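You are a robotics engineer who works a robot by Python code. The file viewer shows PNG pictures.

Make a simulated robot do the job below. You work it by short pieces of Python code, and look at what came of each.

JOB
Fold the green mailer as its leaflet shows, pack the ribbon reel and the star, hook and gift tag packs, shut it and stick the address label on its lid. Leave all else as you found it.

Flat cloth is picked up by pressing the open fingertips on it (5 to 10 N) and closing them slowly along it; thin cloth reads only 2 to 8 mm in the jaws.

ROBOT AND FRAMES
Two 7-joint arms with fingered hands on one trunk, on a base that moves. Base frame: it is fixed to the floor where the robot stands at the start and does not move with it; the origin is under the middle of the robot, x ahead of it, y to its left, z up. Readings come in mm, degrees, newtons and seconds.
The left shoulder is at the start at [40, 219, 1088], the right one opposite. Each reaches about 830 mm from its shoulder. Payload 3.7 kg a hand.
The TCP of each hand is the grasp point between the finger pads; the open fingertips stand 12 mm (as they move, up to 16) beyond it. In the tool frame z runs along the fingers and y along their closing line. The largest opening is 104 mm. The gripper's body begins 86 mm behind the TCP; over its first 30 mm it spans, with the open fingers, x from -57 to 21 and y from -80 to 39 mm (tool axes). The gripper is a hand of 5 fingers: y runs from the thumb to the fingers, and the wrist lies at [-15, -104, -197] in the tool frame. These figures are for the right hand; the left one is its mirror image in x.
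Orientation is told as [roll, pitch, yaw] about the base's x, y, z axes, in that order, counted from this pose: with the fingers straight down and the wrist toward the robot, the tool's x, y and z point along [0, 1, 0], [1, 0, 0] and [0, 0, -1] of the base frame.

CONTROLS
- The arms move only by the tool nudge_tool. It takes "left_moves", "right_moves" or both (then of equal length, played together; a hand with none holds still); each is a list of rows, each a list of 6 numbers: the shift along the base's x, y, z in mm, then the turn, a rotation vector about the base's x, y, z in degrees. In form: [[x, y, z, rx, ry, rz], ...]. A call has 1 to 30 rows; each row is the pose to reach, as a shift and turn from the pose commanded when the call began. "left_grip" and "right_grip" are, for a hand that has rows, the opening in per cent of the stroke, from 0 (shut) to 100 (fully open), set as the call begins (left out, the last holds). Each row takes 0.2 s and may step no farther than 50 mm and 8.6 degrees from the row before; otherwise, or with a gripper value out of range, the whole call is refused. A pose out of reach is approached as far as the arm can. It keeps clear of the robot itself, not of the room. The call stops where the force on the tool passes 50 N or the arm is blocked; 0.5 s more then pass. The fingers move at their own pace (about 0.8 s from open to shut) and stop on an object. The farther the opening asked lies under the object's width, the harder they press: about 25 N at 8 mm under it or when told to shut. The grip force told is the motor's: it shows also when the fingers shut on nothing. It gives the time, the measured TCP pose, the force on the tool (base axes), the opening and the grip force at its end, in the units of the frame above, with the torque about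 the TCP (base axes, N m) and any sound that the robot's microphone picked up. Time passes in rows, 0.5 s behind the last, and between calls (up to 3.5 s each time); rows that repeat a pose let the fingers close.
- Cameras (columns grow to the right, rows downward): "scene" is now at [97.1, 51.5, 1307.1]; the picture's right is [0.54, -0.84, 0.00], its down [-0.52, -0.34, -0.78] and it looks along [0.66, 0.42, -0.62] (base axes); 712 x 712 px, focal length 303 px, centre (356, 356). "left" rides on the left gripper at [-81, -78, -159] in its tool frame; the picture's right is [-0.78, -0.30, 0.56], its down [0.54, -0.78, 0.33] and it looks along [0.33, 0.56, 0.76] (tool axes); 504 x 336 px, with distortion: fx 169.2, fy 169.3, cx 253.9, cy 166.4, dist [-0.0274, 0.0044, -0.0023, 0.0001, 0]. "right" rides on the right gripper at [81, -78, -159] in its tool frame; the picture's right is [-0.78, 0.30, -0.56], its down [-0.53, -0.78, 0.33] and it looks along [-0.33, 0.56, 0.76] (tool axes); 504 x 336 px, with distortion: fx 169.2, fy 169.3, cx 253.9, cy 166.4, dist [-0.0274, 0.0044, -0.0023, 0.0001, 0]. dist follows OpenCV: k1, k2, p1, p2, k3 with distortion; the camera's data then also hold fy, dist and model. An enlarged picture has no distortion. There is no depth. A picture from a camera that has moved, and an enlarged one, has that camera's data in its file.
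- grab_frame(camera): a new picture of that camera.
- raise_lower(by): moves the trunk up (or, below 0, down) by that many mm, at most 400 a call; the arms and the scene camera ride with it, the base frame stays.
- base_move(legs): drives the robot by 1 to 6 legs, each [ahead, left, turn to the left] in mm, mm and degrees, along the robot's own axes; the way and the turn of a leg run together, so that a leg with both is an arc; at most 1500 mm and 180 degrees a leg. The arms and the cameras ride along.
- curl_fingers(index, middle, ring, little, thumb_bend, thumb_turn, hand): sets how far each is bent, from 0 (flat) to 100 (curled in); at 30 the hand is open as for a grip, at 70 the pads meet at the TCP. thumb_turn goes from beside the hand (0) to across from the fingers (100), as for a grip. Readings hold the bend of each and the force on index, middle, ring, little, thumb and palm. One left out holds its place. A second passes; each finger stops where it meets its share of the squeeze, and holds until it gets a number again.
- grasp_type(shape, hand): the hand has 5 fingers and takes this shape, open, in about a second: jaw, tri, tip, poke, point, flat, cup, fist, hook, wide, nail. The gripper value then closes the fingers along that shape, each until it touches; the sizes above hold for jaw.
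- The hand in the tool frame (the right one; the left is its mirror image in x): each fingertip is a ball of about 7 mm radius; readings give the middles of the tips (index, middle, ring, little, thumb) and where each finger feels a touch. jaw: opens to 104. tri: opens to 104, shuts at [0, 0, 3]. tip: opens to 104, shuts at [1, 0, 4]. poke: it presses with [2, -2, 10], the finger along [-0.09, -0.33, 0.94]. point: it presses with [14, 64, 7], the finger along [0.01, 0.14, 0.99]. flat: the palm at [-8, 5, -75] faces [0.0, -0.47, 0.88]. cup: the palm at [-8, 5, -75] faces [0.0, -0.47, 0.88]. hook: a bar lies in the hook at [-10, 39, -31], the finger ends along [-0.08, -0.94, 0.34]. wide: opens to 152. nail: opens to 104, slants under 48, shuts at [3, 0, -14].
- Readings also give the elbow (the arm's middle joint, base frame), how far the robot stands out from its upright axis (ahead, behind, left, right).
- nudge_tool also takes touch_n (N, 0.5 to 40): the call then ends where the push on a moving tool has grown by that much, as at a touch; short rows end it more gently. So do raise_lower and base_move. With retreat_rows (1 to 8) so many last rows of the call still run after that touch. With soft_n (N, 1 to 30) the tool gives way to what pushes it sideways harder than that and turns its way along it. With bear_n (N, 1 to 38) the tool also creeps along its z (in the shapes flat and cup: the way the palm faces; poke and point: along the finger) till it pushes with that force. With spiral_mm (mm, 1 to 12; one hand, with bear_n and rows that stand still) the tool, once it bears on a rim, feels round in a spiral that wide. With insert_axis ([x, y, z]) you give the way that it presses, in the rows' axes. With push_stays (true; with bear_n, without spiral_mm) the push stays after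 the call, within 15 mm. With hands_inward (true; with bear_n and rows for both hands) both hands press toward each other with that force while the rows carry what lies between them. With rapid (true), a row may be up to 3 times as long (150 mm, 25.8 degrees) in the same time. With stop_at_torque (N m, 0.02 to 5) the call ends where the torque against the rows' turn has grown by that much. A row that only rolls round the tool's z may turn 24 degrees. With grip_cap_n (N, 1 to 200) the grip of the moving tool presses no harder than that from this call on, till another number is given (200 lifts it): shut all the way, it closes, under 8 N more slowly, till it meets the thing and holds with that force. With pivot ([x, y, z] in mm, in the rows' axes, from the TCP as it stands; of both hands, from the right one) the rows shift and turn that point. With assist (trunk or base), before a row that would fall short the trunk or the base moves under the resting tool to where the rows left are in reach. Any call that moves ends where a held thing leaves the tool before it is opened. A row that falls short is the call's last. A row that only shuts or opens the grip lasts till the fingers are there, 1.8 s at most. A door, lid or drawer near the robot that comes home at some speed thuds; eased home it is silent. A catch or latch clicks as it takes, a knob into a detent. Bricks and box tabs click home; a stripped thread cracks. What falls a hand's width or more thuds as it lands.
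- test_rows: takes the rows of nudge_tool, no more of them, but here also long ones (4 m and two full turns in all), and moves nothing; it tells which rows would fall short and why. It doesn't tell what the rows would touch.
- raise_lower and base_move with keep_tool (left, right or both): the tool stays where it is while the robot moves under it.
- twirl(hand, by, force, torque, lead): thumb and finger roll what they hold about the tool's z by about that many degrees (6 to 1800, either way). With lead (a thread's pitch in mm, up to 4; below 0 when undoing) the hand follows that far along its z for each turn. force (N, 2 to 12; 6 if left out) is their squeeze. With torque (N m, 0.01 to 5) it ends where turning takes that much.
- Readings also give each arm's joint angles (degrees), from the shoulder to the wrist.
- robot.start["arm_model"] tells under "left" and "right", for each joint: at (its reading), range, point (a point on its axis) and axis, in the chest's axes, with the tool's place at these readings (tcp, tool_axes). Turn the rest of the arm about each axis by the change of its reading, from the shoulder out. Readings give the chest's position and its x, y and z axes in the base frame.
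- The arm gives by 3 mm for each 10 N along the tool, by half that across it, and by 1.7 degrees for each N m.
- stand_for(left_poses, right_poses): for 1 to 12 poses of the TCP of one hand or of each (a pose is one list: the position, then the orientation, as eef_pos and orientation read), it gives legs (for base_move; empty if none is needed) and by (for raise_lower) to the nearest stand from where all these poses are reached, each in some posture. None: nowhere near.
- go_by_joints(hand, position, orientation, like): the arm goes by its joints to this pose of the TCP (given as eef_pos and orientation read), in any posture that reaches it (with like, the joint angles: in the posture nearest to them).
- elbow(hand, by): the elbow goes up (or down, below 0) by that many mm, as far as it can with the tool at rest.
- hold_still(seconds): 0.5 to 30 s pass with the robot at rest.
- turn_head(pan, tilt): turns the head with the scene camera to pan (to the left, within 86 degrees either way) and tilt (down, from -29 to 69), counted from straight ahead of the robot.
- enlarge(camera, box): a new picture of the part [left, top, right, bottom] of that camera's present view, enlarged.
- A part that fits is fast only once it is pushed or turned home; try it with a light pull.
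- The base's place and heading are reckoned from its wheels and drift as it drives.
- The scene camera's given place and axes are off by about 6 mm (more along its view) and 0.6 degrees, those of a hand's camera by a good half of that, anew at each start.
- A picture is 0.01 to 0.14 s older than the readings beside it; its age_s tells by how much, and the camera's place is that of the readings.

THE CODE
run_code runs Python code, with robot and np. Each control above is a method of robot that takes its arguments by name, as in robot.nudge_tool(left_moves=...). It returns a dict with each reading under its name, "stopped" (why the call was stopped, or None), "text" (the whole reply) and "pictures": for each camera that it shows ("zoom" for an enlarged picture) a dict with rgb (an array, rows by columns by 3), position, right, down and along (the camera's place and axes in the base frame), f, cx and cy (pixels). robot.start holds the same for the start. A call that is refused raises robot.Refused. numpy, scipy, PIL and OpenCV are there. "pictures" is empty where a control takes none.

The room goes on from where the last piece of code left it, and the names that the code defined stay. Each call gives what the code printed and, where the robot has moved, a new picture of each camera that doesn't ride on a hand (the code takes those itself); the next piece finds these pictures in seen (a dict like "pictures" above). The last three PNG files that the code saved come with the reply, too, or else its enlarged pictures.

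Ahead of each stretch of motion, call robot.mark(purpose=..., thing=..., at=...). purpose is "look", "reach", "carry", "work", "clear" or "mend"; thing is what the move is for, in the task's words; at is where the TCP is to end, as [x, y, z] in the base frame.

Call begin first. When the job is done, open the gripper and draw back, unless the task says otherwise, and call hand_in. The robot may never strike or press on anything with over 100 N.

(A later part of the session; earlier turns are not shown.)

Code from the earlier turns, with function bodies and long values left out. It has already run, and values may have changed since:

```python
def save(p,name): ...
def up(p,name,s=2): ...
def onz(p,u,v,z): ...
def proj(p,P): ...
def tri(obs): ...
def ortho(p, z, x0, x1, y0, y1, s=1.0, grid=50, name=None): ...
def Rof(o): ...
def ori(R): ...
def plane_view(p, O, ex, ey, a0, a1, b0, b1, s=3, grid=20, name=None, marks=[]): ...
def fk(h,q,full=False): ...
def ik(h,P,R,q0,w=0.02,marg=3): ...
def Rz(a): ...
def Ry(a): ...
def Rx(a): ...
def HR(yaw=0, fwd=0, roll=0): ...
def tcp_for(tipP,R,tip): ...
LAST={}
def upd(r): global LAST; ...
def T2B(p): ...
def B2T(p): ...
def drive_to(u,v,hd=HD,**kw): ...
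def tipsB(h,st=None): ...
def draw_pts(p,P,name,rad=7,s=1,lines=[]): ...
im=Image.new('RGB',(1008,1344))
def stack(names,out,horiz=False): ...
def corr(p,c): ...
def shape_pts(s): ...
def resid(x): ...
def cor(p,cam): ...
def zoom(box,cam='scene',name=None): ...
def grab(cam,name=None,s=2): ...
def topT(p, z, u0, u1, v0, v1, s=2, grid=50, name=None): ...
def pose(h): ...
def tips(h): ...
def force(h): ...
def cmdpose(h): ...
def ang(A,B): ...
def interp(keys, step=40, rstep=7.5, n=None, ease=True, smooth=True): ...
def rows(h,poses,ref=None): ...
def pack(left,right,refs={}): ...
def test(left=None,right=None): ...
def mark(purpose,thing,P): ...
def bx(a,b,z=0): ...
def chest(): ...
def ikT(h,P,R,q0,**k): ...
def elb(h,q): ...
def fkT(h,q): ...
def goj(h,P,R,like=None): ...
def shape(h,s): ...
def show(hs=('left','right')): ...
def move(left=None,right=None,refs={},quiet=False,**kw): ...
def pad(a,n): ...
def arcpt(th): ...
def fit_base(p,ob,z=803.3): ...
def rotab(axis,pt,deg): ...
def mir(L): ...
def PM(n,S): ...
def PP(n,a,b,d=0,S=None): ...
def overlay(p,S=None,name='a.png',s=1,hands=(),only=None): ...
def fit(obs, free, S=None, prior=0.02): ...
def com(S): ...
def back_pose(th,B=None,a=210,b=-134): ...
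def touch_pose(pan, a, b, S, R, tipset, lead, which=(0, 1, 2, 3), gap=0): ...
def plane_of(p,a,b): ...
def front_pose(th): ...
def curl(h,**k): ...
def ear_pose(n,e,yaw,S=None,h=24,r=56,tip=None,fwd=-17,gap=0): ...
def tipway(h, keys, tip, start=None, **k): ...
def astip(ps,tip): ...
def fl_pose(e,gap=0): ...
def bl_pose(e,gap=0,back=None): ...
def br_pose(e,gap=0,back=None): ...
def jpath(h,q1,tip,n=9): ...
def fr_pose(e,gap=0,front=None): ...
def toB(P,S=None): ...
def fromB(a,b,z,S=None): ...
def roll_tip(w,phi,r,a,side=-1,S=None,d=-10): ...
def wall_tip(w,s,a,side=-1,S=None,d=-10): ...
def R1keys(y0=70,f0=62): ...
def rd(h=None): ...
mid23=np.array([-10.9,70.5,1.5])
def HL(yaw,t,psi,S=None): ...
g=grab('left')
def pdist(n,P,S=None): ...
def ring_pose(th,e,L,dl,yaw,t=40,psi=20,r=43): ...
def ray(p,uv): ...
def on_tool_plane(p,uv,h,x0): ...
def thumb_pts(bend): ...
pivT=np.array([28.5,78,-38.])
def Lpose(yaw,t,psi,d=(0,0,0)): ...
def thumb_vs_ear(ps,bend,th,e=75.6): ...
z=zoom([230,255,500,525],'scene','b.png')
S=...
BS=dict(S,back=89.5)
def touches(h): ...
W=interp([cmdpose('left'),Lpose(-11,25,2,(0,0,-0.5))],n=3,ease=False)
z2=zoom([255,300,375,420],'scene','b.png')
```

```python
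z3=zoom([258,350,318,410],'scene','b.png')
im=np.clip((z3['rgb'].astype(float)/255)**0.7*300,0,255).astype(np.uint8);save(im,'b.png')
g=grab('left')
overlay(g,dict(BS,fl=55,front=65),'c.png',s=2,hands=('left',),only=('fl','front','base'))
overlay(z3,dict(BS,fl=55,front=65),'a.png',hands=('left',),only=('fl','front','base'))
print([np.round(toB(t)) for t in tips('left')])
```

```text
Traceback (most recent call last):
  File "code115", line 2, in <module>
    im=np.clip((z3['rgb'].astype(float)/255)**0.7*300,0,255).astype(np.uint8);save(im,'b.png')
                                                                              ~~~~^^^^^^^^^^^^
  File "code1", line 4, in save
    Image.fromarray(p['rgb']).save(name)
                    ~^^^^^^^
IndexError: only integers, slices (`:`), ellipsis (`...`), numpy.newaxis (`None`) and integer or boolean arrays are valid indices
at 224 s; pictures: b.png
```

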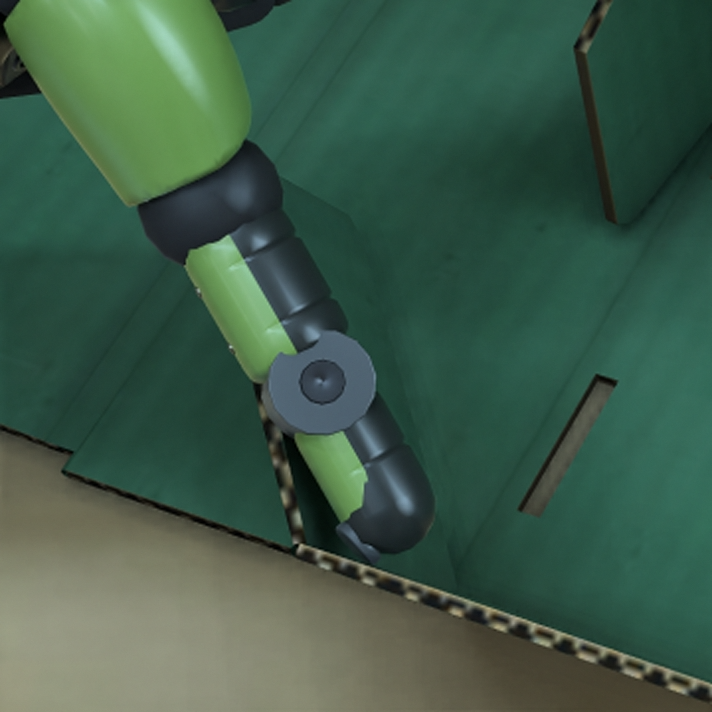

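```python
S=fit([(z3,'fl',-82,189,(352,220)),(z3,'front',-154,117.5,(298,549),-1.5)],['fl','front'],BS)
g=grab('left')
overlay(g,S,'c.png',s=2,hands=('left',),only=('fl','front','base'))
overlay(z3,S,'a.png',hands=('left',),only=('fl','front','base'))
print([np.round(toB(t)) for t in tips('left')])
```

```text
{'fl': 52.1, 'front': 63.7} res [ 4.8 13.2  3.9  3.9]
[array([35., 87., 97.]), array([36., 93., 81.]), array([ 40., 102.,  69.]), array([ 40., 130.,  60.]), array([-98., 111.,  65.])]
at 224 s; pictures: c.png, a.png
```

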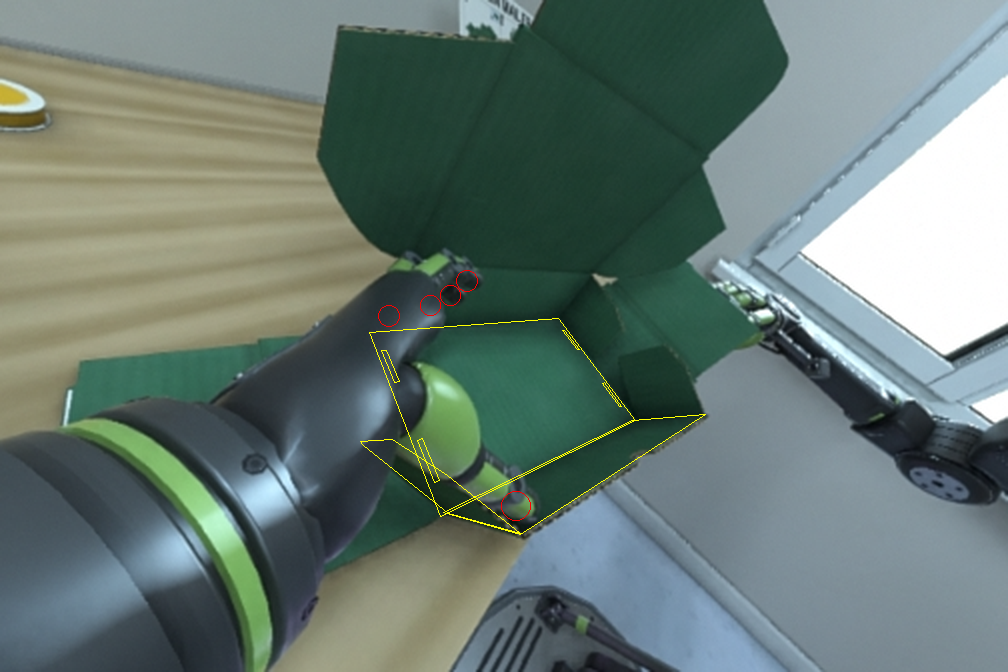

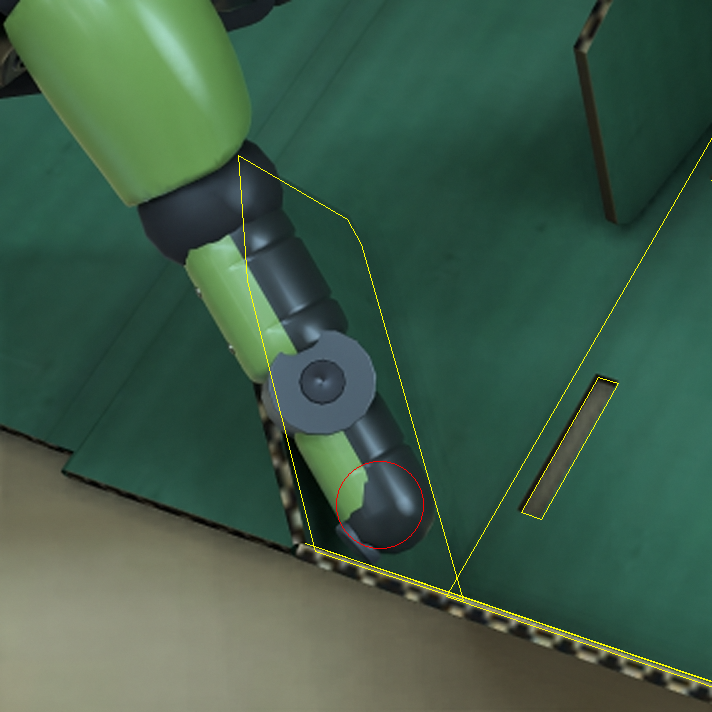

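```python
TR=np.array(LAST['right_fingertips']);print(TR)
Y=BS['yaw'];BS['front']=63.5;BS['fl']=62
def push_front(th,gap=0,b=10,h=56,yaw=50,f=48):
    return touch_pose('front',-(77.5+h),b,dict(BS,front=th),HR(yaw+Y,f),TR,2,which=(0,1,2,3),gap=gap)
def viatip(a,b,z,yaw,f,tip=mid23): R=HR(yaw+Y,f);return tcp_for(fromB(a,b,z),R,tip),R
keys=[cmdpose('right'),viatip(-85,-212,118,80,52),viatip(-150,-125,95,62,50),push_front(63.5,gap=12)]
Wr=interp(keys,step=38)
for P,R in Wr: print([round(min(pdist(n,P+R@t)[0] for n in ('fr','front','or','ir'))) for t in TR],np.round(P+R@TR[4]),np.round(P+R@[-15,-104,-197]))
Wl=interp([cmdpose('left'),Lpose(-11,25,-7,(0,0,-1.5))],n=5)
t_=test(left=Wl,right=Wr+[push_front(75),push_front(89)])
```

```text
[[  7.4  67.5  -0.7]
 [-11.1  70.8   2.2]
 [-27.3  69.5  -3.3]
 [-45.9  60.3 -20.5]
 [  0.3  -8.5   3.5]]
[9, 6, 10, 27, 77] [580. -73. 856.] [ 500. -275.  904.]
[16, 10, 15, 33, 80] [553. -67. 858.] [ 464. -266.  906.]
[36, 18, 14, 33, 84] [528. -54. 858.] [ 425. -245.  906.]
[56, 37, 23, 23, 86] [511. -26. 854.] [ 392. -207.  905.]
[68, 63, 48, 35, 89] [499.  12. 847.] [ 364. -157.  900.]
[61, 48, 47, 56, 91] [493.  50. 839.] [ 343. -106.  894.]
[64, 47, 39, 44, 90] [494.  82. 830.] [336. -65. 887.]
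[64, 46, 36, 33, 96] [501. 113. 819.] [337. -27. 878.]
[60, 42, 32, 28, 100] [514. 143. 807.] [344.  11. 867.]
[54, 37, 27, 23, 101] [532. 173. 793.] [358.  49. 855.]
[49, 34, 24, 20, 98] [549. 193. 782.] [371.  75. 845.]
[47, 32, 22, 18, 96] [555. 200. 779.] [376.  83. 842.]
TEST: every row is in reach
left fingertips at the last pose, as now bent (base frame): [[521.0, 631.0, 897.0], [518.0, 637.0, 881.0], [516.0, 647.0, 868.0], [506.0, 673.0, 861.0], [383.0, 612.0, 887.0]]
right fingertips at the last pose, as now bent (base frame): [[382.0, 539.0, 853.0], [401.0, 535.0, 854.0], [414.0, 523.0, 856.0], [422.0, 498.0, 862.0], [368.0, 493.0, 795.0]]
at 224 s; pictures: scene
```

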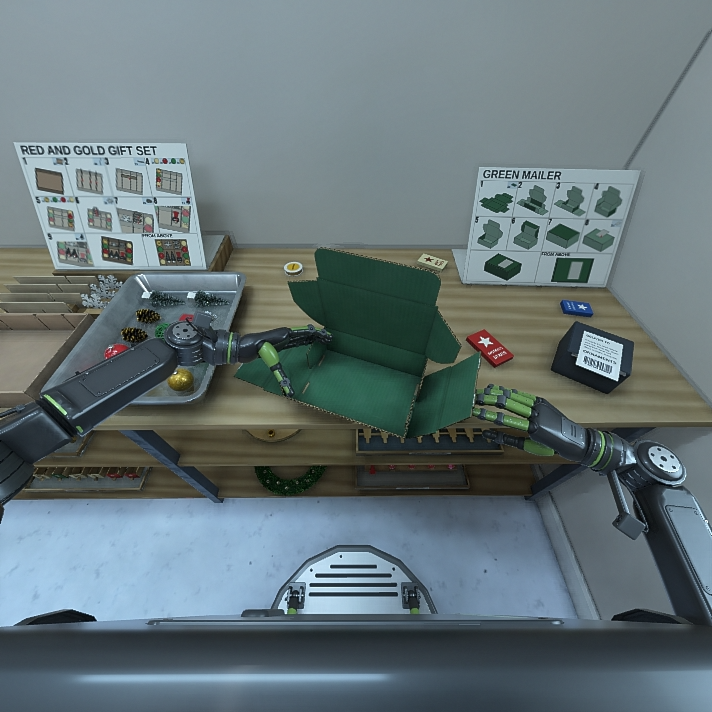

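```python
keys=[cmdpose('right'),viatip(-50,-222,114,84,53),viatip(-105,-205,110,76,52),viatip(-150,-120,92,60,50),push_front(63.5,gap=10,yaw=46)]
Wr=interp(keys,step=40)
mark('reach','front wall of the mailer',Wr[-1][0])
r=move(left=Wl,right=Wr);touches('left')
r=curl('left',thumb_bend=4);touches('left')
z=zoom([230,255,500,525],'scene','b.png')
overlay(z,BS,'a.png',hands=('left','right'))
```

```text
NOTE: ['stopped in row 3 (left hand): the held thing left the tool; the commanded pose is now the measured one']
left P [712.  246.7 887. ] ori [-64.5  -1.6 -32.6] F [-0.6  0.4  3.5] Tq [-0.01, -0.27, 0.06] w 124.2 ff [0.0, 0.0, 3.0, 1.5, 0.4, 0.1] q [46, 46, -62, 83, 135, -49, -13] elb [ 471.  603. 1014.]
right P [585.  -74.1 862.5] ori [ -0.1 -52.1  64.3] F [ 0.5 -0.3  0.1] Tq [-0.01, 0.02, 0.01] w 60.3 ff [0.0, 0.0, 0.0, 0.0, 0.0, 0.1] q [-20, 32, 18, 104, 124, -73, -88] elb [ 212. -224.  908.]
['left_touch: [-, -, [35.4, 81.1, -36.1], [43.8, 78.7, -34.4], [21.7, -47.6, -27.0]]'] [0.0, 0.0, 3.0, 1.5, 0.4, 0.1] [14.0, 16.0, 12.0, 0.0, 14.0, 100.0] [17.3, -54.0, -1.5]
None [14.0, 16.0, 13.0, 0.0, 13.0, 100.0] [[-5.4, 82.9, -14.5], [11.0, 82.9, -13.6], [26.2, 82.4, -17.8], [47.1, 77.9, -38.8], [17.9, -59.5, -3.3]] [0.0, 0.0, 1.3, 0.8, 0.3, 0.1]
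['left_touch: [-, -, [34.5, 80.9, -35.8], [43.8, 77.5, -33.0], [21.6, -46.6, -33.1]]'] [0.0, 0.0, 1.3, 0.8, 0.3, 0.1] [14.0, 16.0, 13.0, 0.0, 13.0, 100.0] [17.9, -59.5, -3.3]
at 226 s; pictures: scene, b.png, a.png
```

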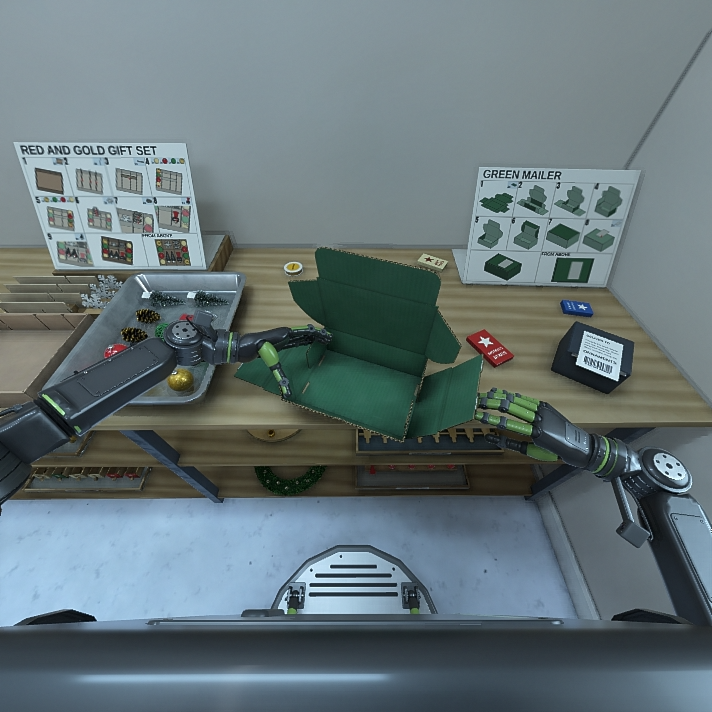

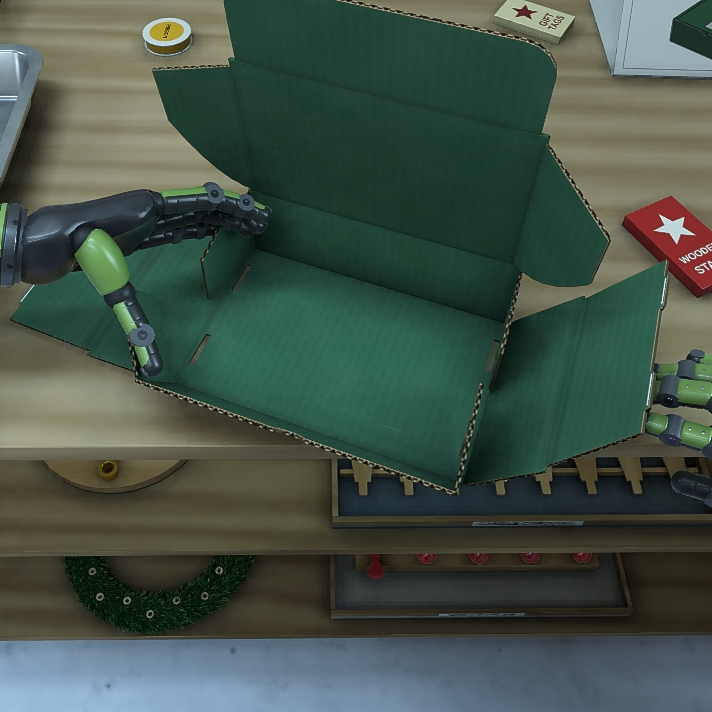

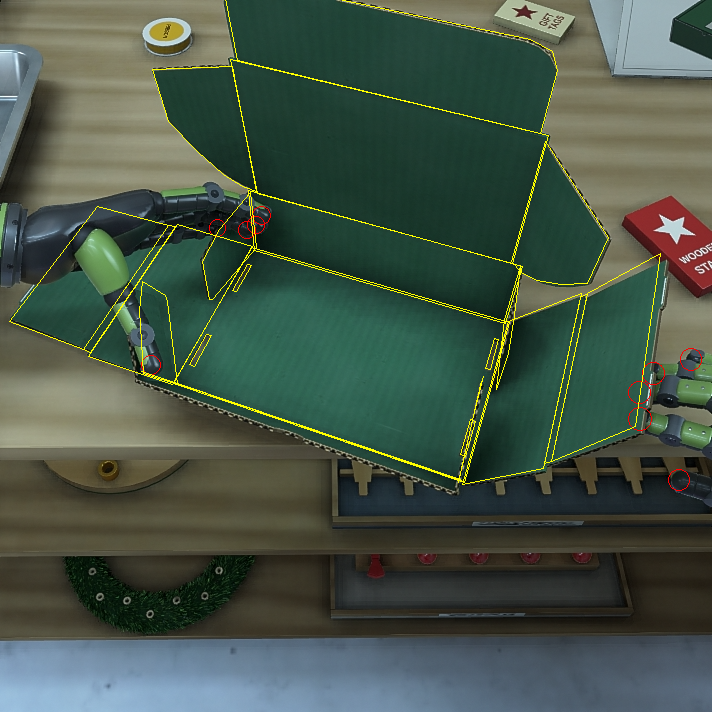

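```python
S=fit([(z,'front',-154,117.5,(137,380),-1.5),(z,'front',-154,-117.5,(457,492),-1.5),(z,'ir',72,-279.5,(667,261)),(z,'ir',-72,-279.5,(646,431)),(z,'fr',-136,-191,(481,384))],['front','or','fr'],BS)
BS=dict(S,fl=42)
Wl=interp([cmdpose('left'),Lpose(-11,25,-7,(0,0,-1.5))],n=5)
keys=[cmdpose('right'),viatip(-55,-225,112,83,53),viatip(-108,-205,108,76,52),viatip(-158,-120,90,60,50),push_front(BS['front'],gap=10,yaw=46)]
Wr=interp(keys,step=40)
mark('reach','front wall of the mailer',Wr[-1][0])
r=move(left=Wl,right=Wr);touches('left')
z=zoom([230,255,500,525],'scene','b.png')
overlay(z,BS,'a.png',hands=('left','right'))
```

```text
{'front': 59.0, 'or': 49.2, 'fr': 92.9} res [ 0.9  2.   0.9  0.2  0.7 -0.9 -1.7  2.2  0.5 -2. ]
NOTE: ['stopped in row 3 (left hand): the held thing left the tool; the commanded pose is now the measured one']
left P [711.9 246.4 889.3] ori [-64.9  -0.5 -32. ] F [-1.3  0.4  3.5] Tq [-0.02, -0.23, 0.05] w 129.0 ff [0.0, 0.0, 2.1, 0.4, 0.2, 0.0] q [46, 47, -62, 84, 134, -48, -11] elb [ 469.  601. 1015.]
right P [573.4 -78.2 860.1] ori [ -0.2 -51.9  63.1] F [ 1.2 -0.   0.2] Tq [0.01, -0.03, 0.02] w 60.3 ff [0.1, 0.0, 0.0, 0.0, 0.1, 0.1] q [-23, 31, 20, 106, 124, -72, -89] elb [ 198. -220.  912.]
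['left_touch: [-, -, [34.4, 81.5, -34.5], [43.7, 77.4, -34.2], -]'] [0.0, 0.0, 2.1, 0.4, 0.2, 0.0] [14.0, 16.0, 12.0, 0.0, 11.0, 100.0] [17.6, -59.2, -3.1]
at 227 s; pictures: scene, b.png, a.png
```

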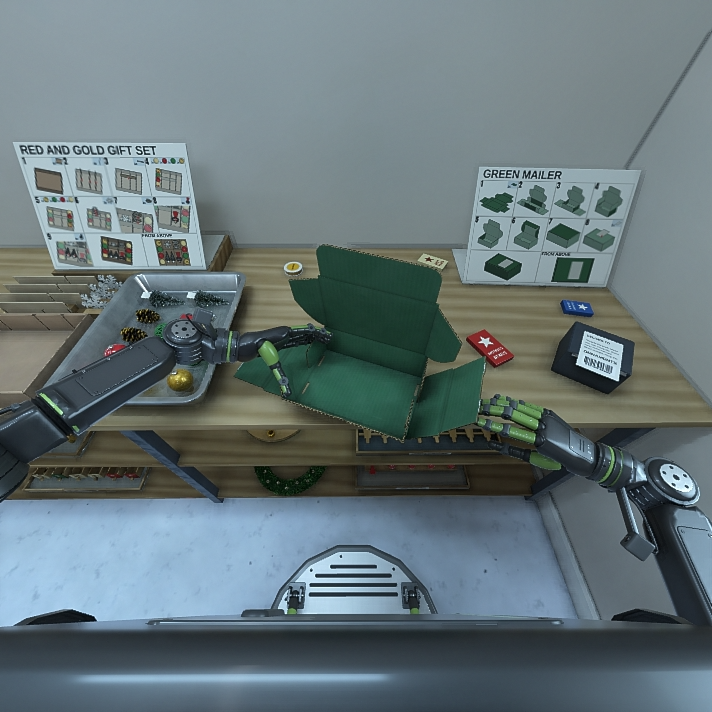

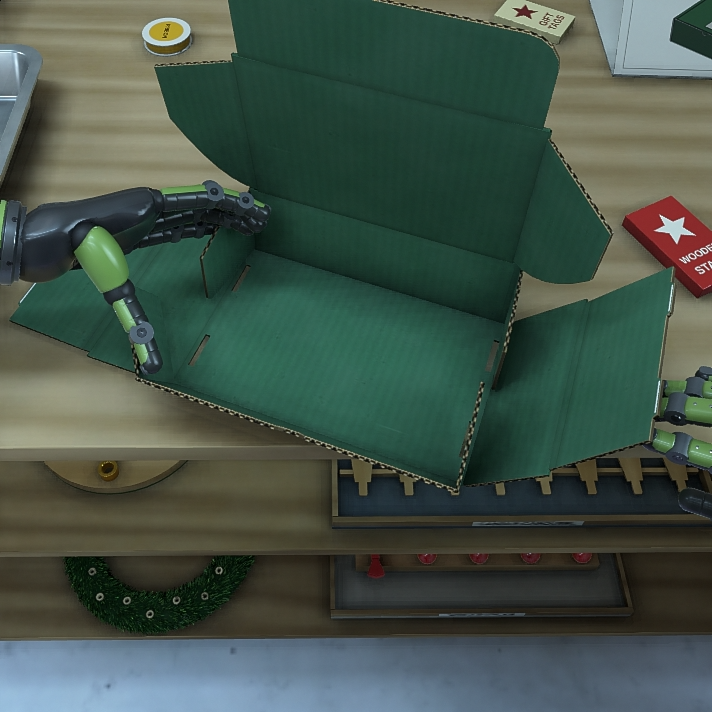

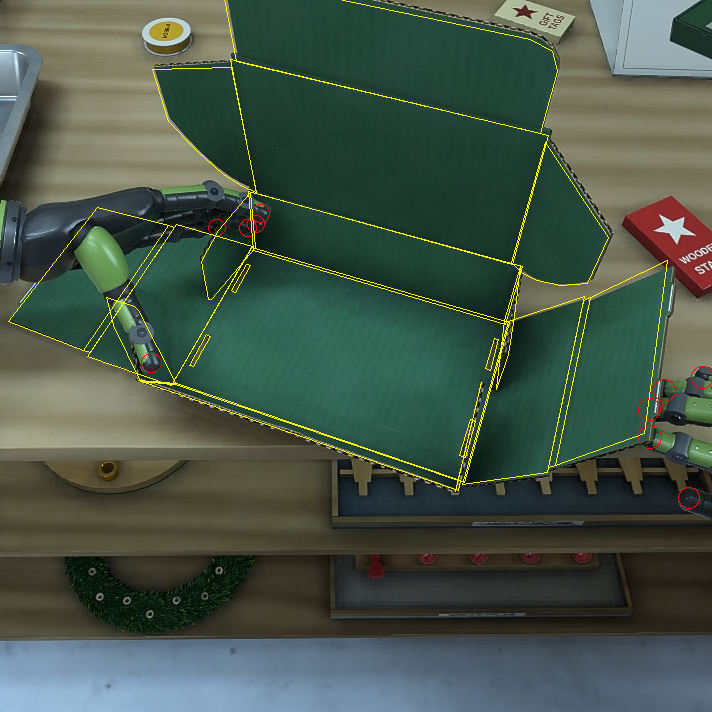

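```python
def move_to_end(h,key,tries=4,**k):
    for i in range(tries):
        W=interp([cmdpose(h),key],**k);r=move(**{h:W},quiet=True)
        if not (r['stopped'] and 'held thing' in r['stopped']): break
    show([h]);return r
mark('clear','front left ear of the mailer',Wl[-1][0])
r=move_to_end('left',Lpose(-11,25,-7,(0,0,-1.5)),n=3,ease=False);touches('left')
if not r['stopped']:
    keys=[cmdpose('right'),viatip(-62,-232,108,82,53),viatip(-112,-205,106,76,52),viatip(-158,-120,90,60,50),push_front(BS['front'],gap=10,yaw=46)]
    Wr=interp(keys,step=40)
    mark('reach','front wall of the mailer',Wr[-1][0])
    r=move(right=Wr);touches('left');show(['left'])
z=zoom([230,255,500,525],'scene','b.png')
overlay(z,BS,'a.png',hands=('left','right'))
```

```text
left P [712.  242.7 896.6] ori [-64.2   6.1 -29.2] F [-0.1 -0.4  1.8] Tq [-0.01, -0.12, 0.02] w 129.6 ff [0.1, 0.1, 1.9, 0.4, 0.0, 0.0] q [51, 48, -67, 87, 130, -45, 1] elb [ 474.  606. 1029.]
['left_touch: [-, -, [32.6, 81.8, -34.9], [44.3, 77.2, -34.2], -]'] [0.1, 0.1, 1.9, 0.4, 0.0, 0.0] [14.0, 16.0, 12.0, 0.0, 14.0, 100.0] [18.9, -59.3, -2.9]
NOTE: ["right hand out of reach, approached as far as the arm can: row 11 (row 11: the arm would meet the robot's body; short by 27.0 mm and 2.0 degrees)"]
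right P [535.2 178.1 798.6] ori [  0.1 -48.7  27.6] F [0.3 0.3 0.2] Tq [0.02, -0.01, -0.01] w 60.3 ff [0.1, 0.0, 0.0, 0.1, 0.0, 0.0] q [-43, -2, -23, 119, 108, -11, -127] elb [ 84. -33. 923.]
['left_touch: [-, -, [32.9, 82.3, -35.1], [44.9, 78.3, -34.0], -]'] [0.0, 0.0, 1.6, 0.7, 0.1, 0.0] [14.0, 16.0, 12.0, 0.0, 15.0, 100.0] [18.9, -59.3, -2.9]
left P [711.5 244.4 897. ] ori [-64.4   6.  -29.1] F [-0.1  0.7  1.3] Tq [0.02, -0.08, 0.04] w 129.6 ff [0.0, 0.0, 1.6, 0.7, 0.1, 0.0] q [51, 48, -67, 88, 130, -45, 1] elb [ 474.  606. 1029.]
at 231 s; pictures: scene, b.png, a.png
```

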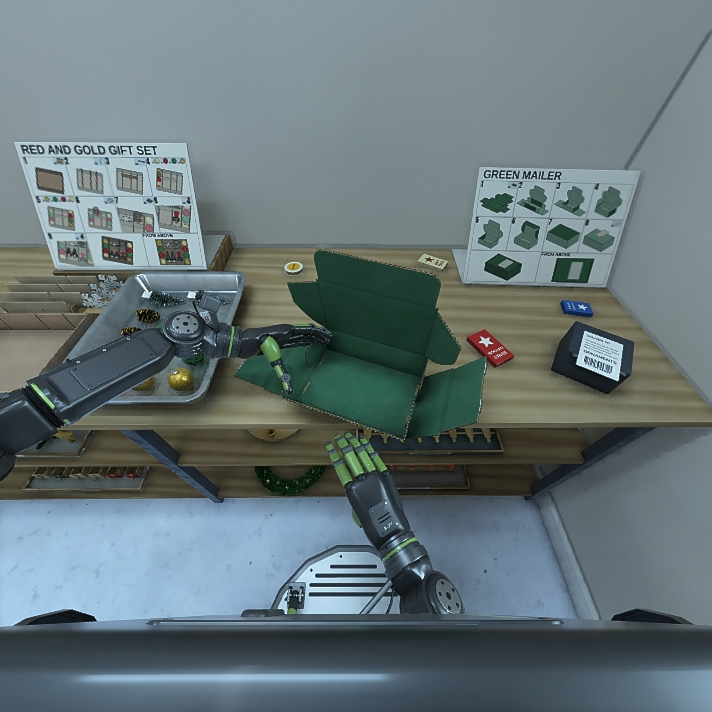

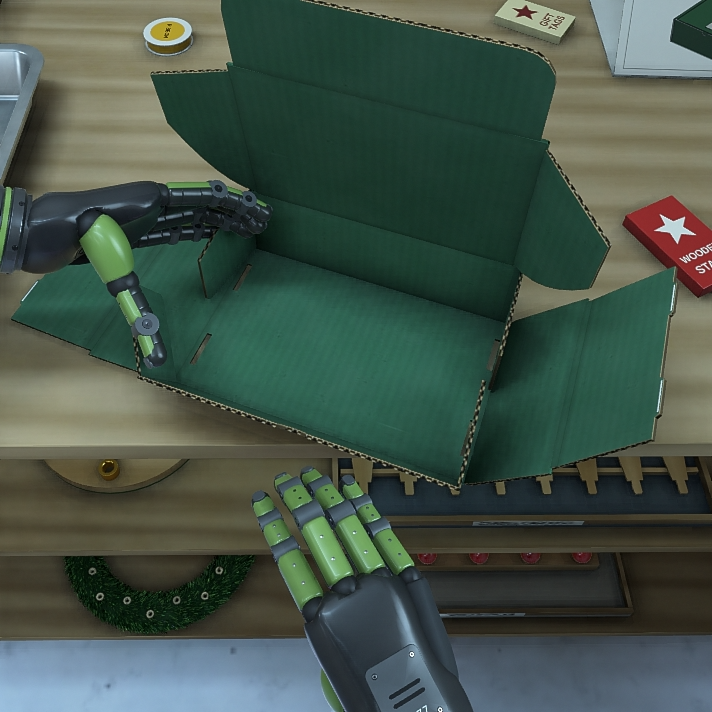

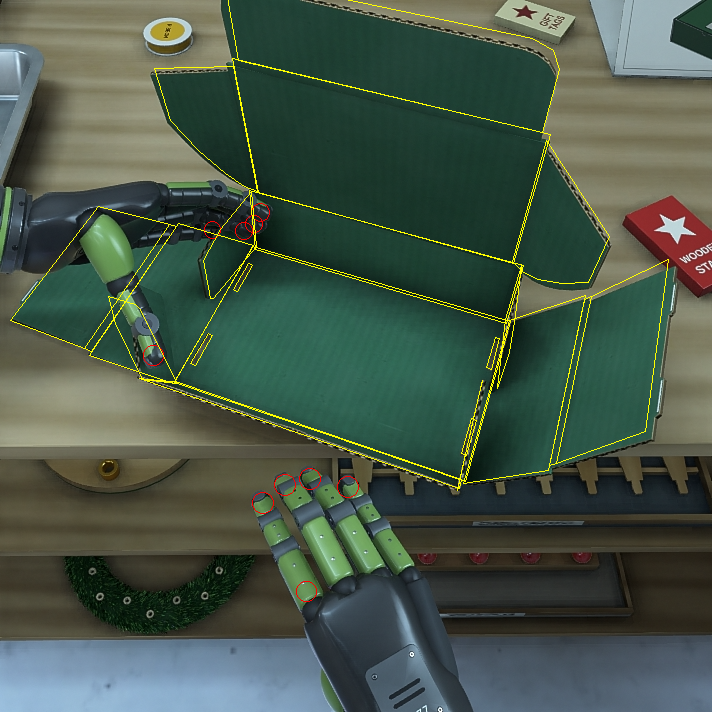

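```python
BS.update(front=61,back=91,**{'or':45})
print([np.round(toB(t)) for t in tips('left')],[np.round(toB(t)) for t in tips('right')])
print([round(pdist('front',tips('left')[4],dict(BS,front=th))[0],1) for th in range(60,92,4)])
for yaw,f,b in ((52,42,0),(55,38,0),(50,36,5)):
    ks=[push_front(61,gap=4,yaw=yaw,f=f,b=b),push_front(75,yaw=yaw,f=f,b=b),push_front(89,yaw=yaw,f=f,b=b)]
    Wr=interp([cmdpose('right')]+ks,step=12)
    print(yaw,f,b,len(Wr),[np.round(pdist('front',ks[-1][0]+ks[-1][1]@t,dict(BS,front=89))[1]).tolist() for t in TR]);test(right=Wr)
```

```text
[array([38., 89., 96.]), array([38., 95., 81.]), array([ 38., 106.,  68.]), array([ 36., 134.,  60.]), array([-104.,  109.,   84.])] [array([-163.,    2.,   46.]), array([-146.,   -7.,   47.]), array([-137.,  -21.,   50.]), array([-136.,  -47.,   54.]), array([-189.,  -38.,  -13.])]
[np.float64(21.2), np.float64(17.1), np.float64(14.2), np.float64(13.3), np.float64(13.7), np.float64(16.1), np.float64(20.0), np.float64(24.6)]
52 42 0 6 [[-131.0, 22.0, -40.0], [-130.0, 14.0, -23.0], [-133.0, 0.0, -13.0], [-140.0, -26.0, -10.0], [-77.0, -25.0, -69.0]]
TEST: every row is in reach
right fingertips at the last pose, as now bent (base frame): [[381.0, 530.0, 855.0], [401.0, 527.0, 855.0], [415.0, 516.0, 858.0], [424.0, 492.0, 865.0], [368.0, 478.0, 802.0]]
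55 38 0 6 [[-131.0, 20.0, -43.0], [-130.0, 13.0, -25.0], [-134.0, 0.0, -15.0], [-141.0, -25.0, -9.0], [-81.0, -31.0, -71.0]]
TEST: every row is in reach
right fingertips at the last pose, as now bent (base frame): [[379.0, 528.0, 855.0], [399.0, 526.0, 855.0], [413.0, 516.0, 858.0], [424.0, 492.0, 866.0], [367.0, 472.0, 806.0]]
50 36 5 6 [[-131.0, 27.0, -39.0], [-130.0, 19.0, -22.0], [-134.0, 5.0, -13.0], [-142.0, -20.0, -10.0], [-83.0, -23.0, -73.0]]
TEST: every row is in reach
right fingertips at the last pose, as now bent (base frame): [[381.0, 536.0, 855.0], [400.0, 532.0, 855.0], [414.0, 521.0, 858.0], [422.0, 497.0, 867.0], [363.0, 480.0, 808.0]]
at 231 s; pictures: scene
```

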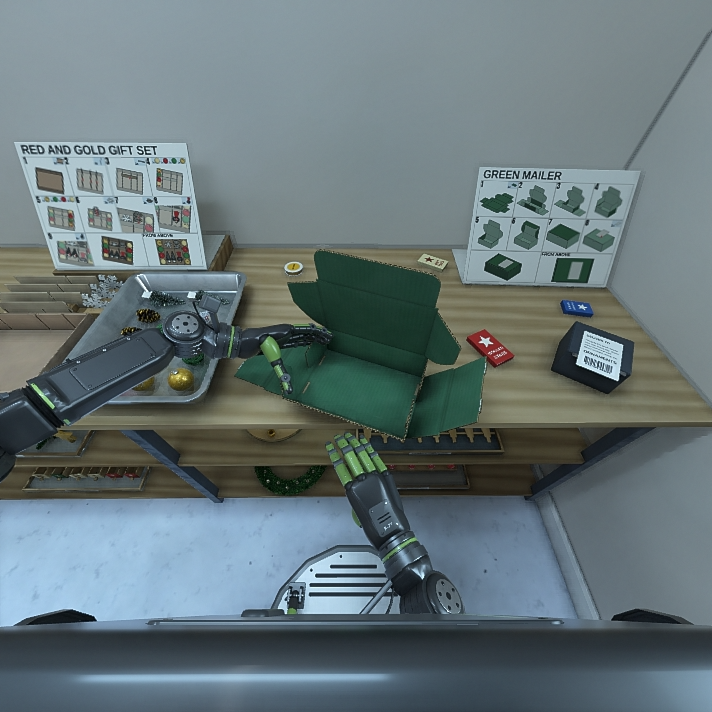

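```python
ks=[push_front(61,gap=4,yaw=50,f=42,b=8),push_front(75,yaw=49,f=42,b=18),push_front(88,yaw=48,f=42,b=28)]
Wr=interp([cmdpose('right')]+ks,step=8)
Wl=interp([cmdpose('left'),Lpose(-11,25,-7,(0,0,-4.5))],n=2,ease=False)
t_=test(left=Wl,right=Wr)
if 'every row' in t_['text']:
    mark('work','back left ear of the mailer',Wl[-1][0])
    r=move(left=Wl);touches('left')
    if not r['stopped'] and force('left')[2]>3.5:
        mark('work','front wall of the mailer',Wr[-1][0])
        r=move(right=Wr);touches('left');touches('right');show(['left'])
    z=zoom([230,255,500,525],'scene','b.png')
    overlay(z,dict(BS,front=88),'a.png',hands=('left','right'))
```

```text
TEST: every row is in reach
left fingertips at the last pose, as now bent (base frame): [[522.0, 629.0, 893.0], [519.0, 635.0, 877.0], [518.0, 645.0, 865.0], [508.0, 673.0, 856.0], [379.0, 614.0, 883.0]]
right fingertips at the last pose, as now bent (base frame): [[376.0, 560.0, 855.0], [395.0, 555.0, 855.0], [408.0, 543.0, 858.0], [416.0, 518.0, 865.0], [359.0, 509.0, 802.0]]
left P [713.  242.  894.9] ori [-64.7   6.2 -29.1] F [-1.1  1.3  5.7] Tq [0.04, -0.52, 0.11] w 129.6 ff [0.0, 0.0, 5.7, 0.9, 0.0, 0.0] q [51, 48, -67, 87, 130, -45, 1] elb [ 476.  608. 1030.]
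['left_touch: [-, -, [30.5, 81.2, -36.7], [43.9, 78.5, -33.7], -]'] [0.0, 0.0, 5.7, 0.9, 0.0, 0.0] [14.0, 16.0, 13.0, 0.0, 15.0, 100.0] [18.9, -59.3, -2.9]
right P [590.7 204.2 809.3] ori [  0.1 -41.8  27.1] F [-0.2  0.   0.1] Tq [0.03, -0.05, -0.01] w 60.3 ff [0.0, 0.0, 0.0, 0.3, 0.0, 0.1] q [-14, 17, -49, 120, 130, 30, -129] elb [ 225. -131.  862.]
['left_touch: [-, -, [31.1, 81.5, -36.5], [45.0, 78.2, -34.3], -]'] [0.0, 0.0, 5.4, 1.2, 0.0, 0.0] [14.0, 16.0, 13.0, 0.0, 15.0, 100.0] [18.9, -59.3, -2.9]
[] [0.0, 0.0, 0.0, 0.3, 0.0, 0.1] [24.0, 23.0, 24.0, 25.0, 70.0, 100.0] [0.3, -8.5, 3.5]
left P [711.8 241.6 893. ] ori [-64.7   6.1 -29.2] F [0.  0.2 5.5] Tq [0.04, -0.49, 0.0] w 129.6 ff [0.0, 0.0, 5.4, 1.2, 0.0, 0.0] q [51, 48, -67, 87, 130, -45, 1] elb [ 478.  605. 1030.]
at 235 s; pictures: scene, b.png, a.png
```

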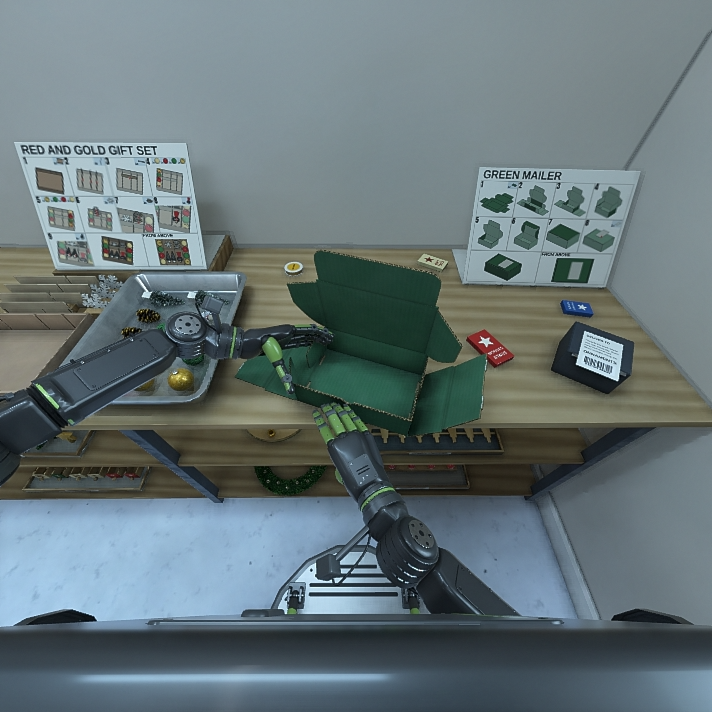

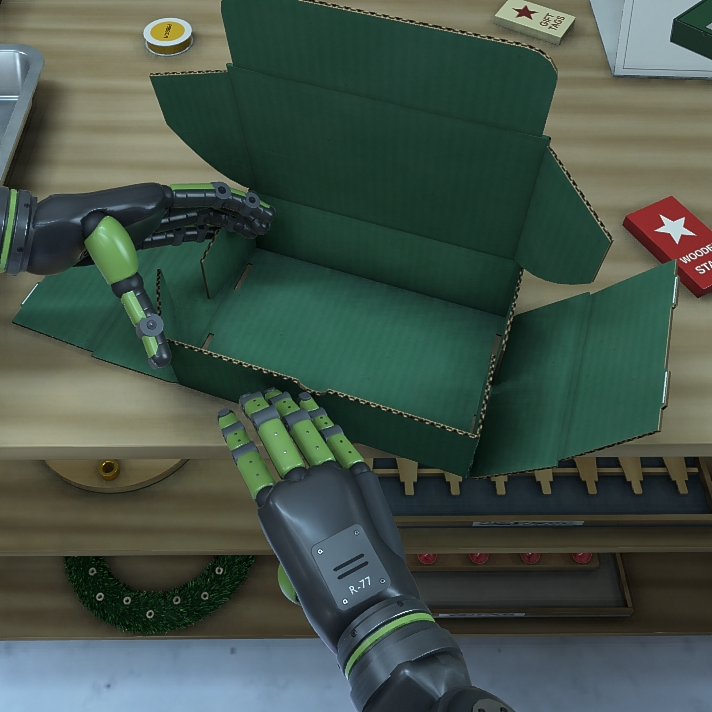

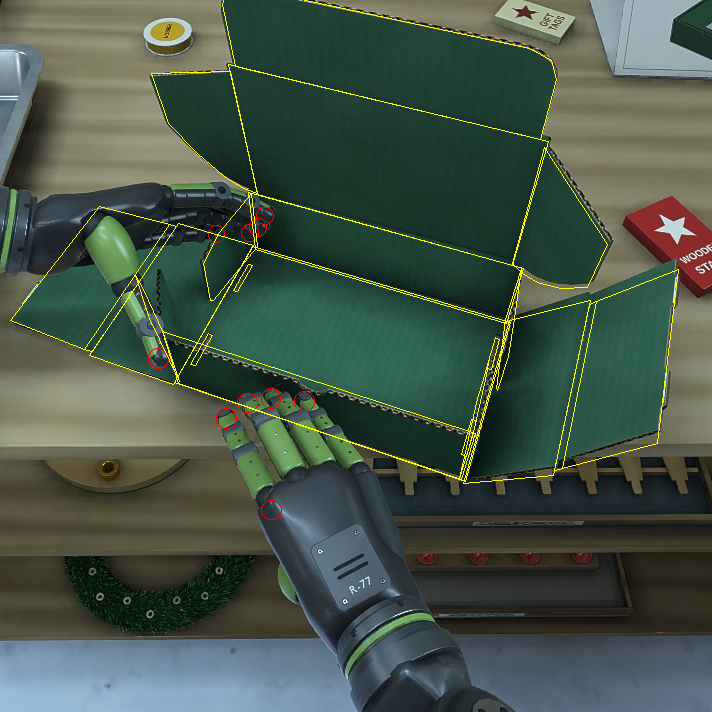

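```python
obs=[(z,'front',-154,117.5,(166,340),-1.5),(z,'front',-154,-117.5,(477,437),-1.5),(z,'fl',-136,191,(159,271)),
(z,'back',154,-117.5,(522,269)),(z,'bl',82.5,189.5,(208,298)),(z,'wr',275,-177.5,(612,244)),(z,'lid',305,-109.5,(548,137)),(z,'lid',305,109.5,(228,66)),
(z,'il',-72,279.5,(13,322)),(z,'ir',72,-279.5,(676,261)),(z,'ir',-72,-279.5,(662,431)),(z,'base',-77.5,-120.5,(471,476),-3),(z,'base',57,114,(249,265))]
S=fit(obs,['u','v','yaw','back','front','fl','bl','wr','or'],dict(BS,front=85,fl=55))
z2=zoom([258,310,358,410],'scene','b.png')
overlay(z2,S,'a.png',hands=('left',))
print([np.round(toB(t,S)) for t in tips('left')])
```

```text
{'u': 724.4, 'v': 141.7, 'yaw': -20.1, 'back': 91.9, 'front': 84.1, 'fl': 57.7, 'bl': 75.9, 'wr': 38.6, 'or': 46.0} res [-3.6 -1.3  2.4  0.1 -0.1 -0.6  1.9 -4.7 -0.3  0.5 -1.5 -2.5  1.2  3.3  0.2  1.  -1.   1.   1.5 -0.8 -1.3  0.8 -1.   2.3  1.9 -1.1]
[array([38., 87., 92.]), array([37., 93., 77.]), array([ 37., 102.,  66.]), array([ 36., 132.,  56.]), array([-104.,  110.,   80.])]
at 235 s; pictures: b.png, a.png
```

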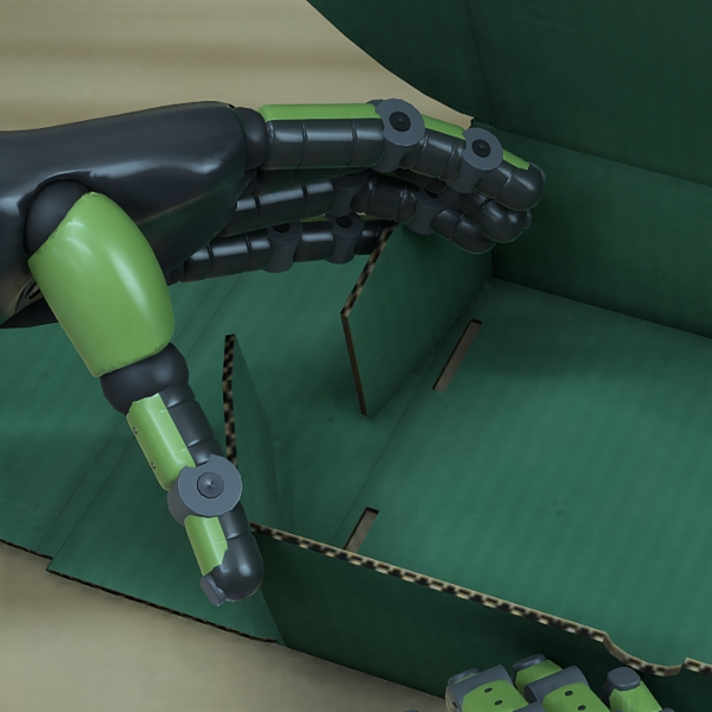

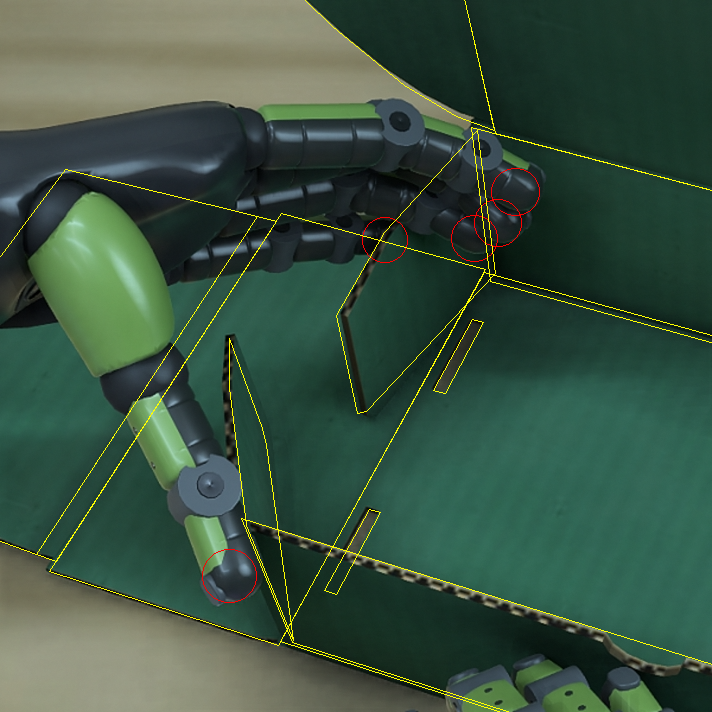

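```python
BS=S;Y=BS['yaw']
TH=[np.array(LAST['left_fingertips'][4])]
for nm,uv,x0 in (('IP',(210,484),5.5),('MCP',(145,380),8),('base',(58,218),0)):
    q=on_tool_plane(z2,uv,'left',x0);P,R=pose('left')
    if nm=='IP': q=q+[9,0,0]
    TH.append(q);print(nm,np.round(q),np.round(toB(P+R@q)))
TH=np.array(TH);rad=np.array([8.5,9.5,10,13])
P0,R0=cmdpose('left');PIV=P0+R0@pivT;print('piv',toB(PIV))
def thumb_clear(ps,th,TH=TH,pans=('front','fl')):
    P,R=ps;ss=np.linspace(0,3,31);S=dict(BS,front=th)
    A=[(s,P+R@np.array([np.interp(s,range(4),TH[:,i]) for i in range(3)]),np.interp(s,range(4),rad)) for s in ss]
    out=[]
    for n in pans:
        d=[(pdist(n,p,S)[0]-r,s,p) for s,p,r in A];m=min(d,key=lambda x:x[0]);out.append((round(m[0],1),round(m[1],1),np.round(toB(m[2])).tolist()))
    return out
for yaw in (-12,-6,-2,2,6):
    for psi in (0,5,9):
        ps=Lpose(yaw,27,psi);print(yaw,psi,thumb_clear(ps,89),np.round(toB(ps[0]+ps[1]@TH[0])),np.round(ps[0]+ps[1]@[15,-104,-197]))
```

```text
IP [ 14. -49. -22.] [-91. 123.  91.]
MCP [  8. -36. -53.] [-72. 146. 109.]
base [  0. -20. -99.] [-47. 180. 134.]
piv [ 36.6 123.   71. ]
-12 0 [(np.float64(7.2), np.float64(1.0), [-92.0, 129.0, 76.0]), (np.float64(7.1), np.float64(1.0), [-92.0, 129.0, 76.0])] [-105.  117.   64.] [719. 456. 958.]
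-12 5 [(np.float64(10.8), np.float64(0.9), [-93.0, 133.0, 65.0]), (np.float64(10.3), np.float64(1.0), [-92.0, 134.0, 66.0])] [-104.  122.   53.] [723. 463. 944.]
-12 9 [(np.float64(13.3), np.float64(0.7), [-95.0, 135.0, 54.0]), (np.float64(12.8), np.float64(0.8), [-93.0, 136.0, 55.0])] [-103.  126.   44.] [726. 467. 933.]
-6 0 [(np.float64(0.9), np.float64(1.2), [-89.0, 120.0, 80.0]), (np.float64(2.4), np.float64(1.2), [-89.0, 120.0, 80.0])] [-104.  102.   64.] [697. 446. 958.]
-6 5 [(np.float64(2.5), np.float64(1.2), [-89.0, 125.0, 70.0]), (np.float64(2.3), np.float64(1.2), [-89.0, 125.0, 70.0])] [-103.  107.   53.] [700. 453. 944.]
-6 9 [(np.float64(4.4), np.float64(1.0), [-92.0, 125.0, 58.0]), (np.float64(4.3), np.float64(1.1), [-90.0, 127.0, 60.0])] [-102.  112.   44.] [703. 458. 933.]
-2 0 [(np.float64(0.1), np.float64(1.2), [-89.0, 112.0, 80.0]), (np.float64(3.2), np.float64(1.3), [-87.0, 114.0, 82.0])] [-102.   92.   64.] [684. 439. 958.]
-2 5 [(np.float64(-2.3), np.float64(1.4), [-87.0, 121.0, 75.0]), (np.float64(-2.0), np.float64(1.4), [-87.0, 121.0, 75.0])] [-102.   98.   53.] [686. 446. 944.]
-2 9 [(np.float64(-0.2), np.float64(1.3), [-88.0, 123.0, 65.0]), (np.float64(-0.2), np.float64(1.3), [-88.0, 123.0, 65.0])] [-101.  102.   44.] [689. 451. 933.]
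2 0 [(np.float64(-0.8), np.float64(1.2), [-88.0, 103.0, 80.0]), (np.float64(5.7), np.float64(1.5), [-84.0, 110.0, 86.0])] [-99.  83.  64.] [670. 430. 958.]
2 5 [(np.float64(-4.7), np.float64(1.5), [-85.0, 115.0, 77.0]), (np.float64(-2.5), np.float64(1.6), [-84.0, 118.0, 79.0])] [-100.   88.   53.] [672. 437. 944.]
2 9 [(np.float64(-4.3), np.float64(1.5), [-85.0, 119.0, 69.0]), (np.float64(-4.3), np.float64(1.6), [-84.0, 122.0, 71.0])] [-100.   92.   44.] [675. 442. 933.]
6 0 [(np.float64(-2.3), np.float64(1.1), [-87.0, 92.0, 78.0]), (np.float64(9.5), np.float64(1.6), [-82.0, 105.0, 88.0])] [-96.  73.  64.] [658. 420. 958.]
6 5 [(np.float64(-5.5), np.float64(1.5), [-84.0, 107.0, 77.0]), (np.float64(0.1), np.float64(1.7), [-82.0, 112.0, 81.0])] [-97.  79.  53.] [659. 428. 944.]
6 9 [(np.float64(-7.9), np.float64(1.8), [-82.0, 118.0, 76.0]), (np.float64(-6.2), np.float64(1.8), [-82.0, 118.0, 76.0])] [-97.  83.  44.] [661. 433. 933.]
at 235 s; pictures: none, as the robot has not moved
```

```python
Wl=interp([cmdpose('left'),Lpose(-11,26,-1),Lpose(-8,27,5),Lpose(-3.5,27,6.5)],rstep=3.5)
Wr=interp([cmdpose('right'),push_front(89.5,yaw=48,f=42,b=28)],n=2,ease=False)
print(len(Wl),[thumb_clear(w,89)[0][0] for w in Wl])
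mark('work','front wall of the mailer',Wl[-1][0])
r=move(left=Wl,right=Wr);touches('left');touches('right')
z=zoom([230,255,500,525],'scene','b.png')
overlay(z,dict(BS,front=89),'a.png',hands=('left','right'))
```

```text
6 [np.float64(8.1), np.float64(6.0), np.float64(5.2), np.float64(5.0), np.float64(2.5), np.float64(0.3)]
left P [711.1 237.1 875.7] ori [-63.   -5.8 -26.6] F [0.2 1.1 4.7] Tq [0.06, -0.41, 0.05] w 129.8 ff [0.1, 0.1, 4.9, 1.2, 0.2, 0.1] q [40, 47, -60, 89, 133, -39, -15] elb [ 452.  608. 1001.]
right P [595.6 197.7 808.6] ori [ -0.3 -42.1  27.9] F [-0.5 -0.6  0. ] Tq [-0.01, -0.03, 0.01] w 60.3 ff [0.1, 0.1, 0.8, 0.0, 0.0, 0.1] q [-14, 18, -48, 120, 130, 29, -128] elb [ 226. -139.  868.]
['left_touch: [-, -, [31.6, 79.1, -36.6], [44.9, 78.3, -34.6], -]'] [0.1, 0.1, 4.9, 1.2, 0.2, 0.1] [14.0, 16.0, 13.0, 0.0, 15.0, 100.0] [18.9, -59.3, -2.9]
['right_touch: [-, -, [-32.0, 76.4, 2.1], -, -]'] [0.1, 0.1, 0.8, 0.0, 0.0, 0.1] [24.0, 23.0, 23.0, 23.0, 70.0, 100.0] [0.3, -8.5, 3.5]
at 237 s; pictures: scene, b.png, a.png
```

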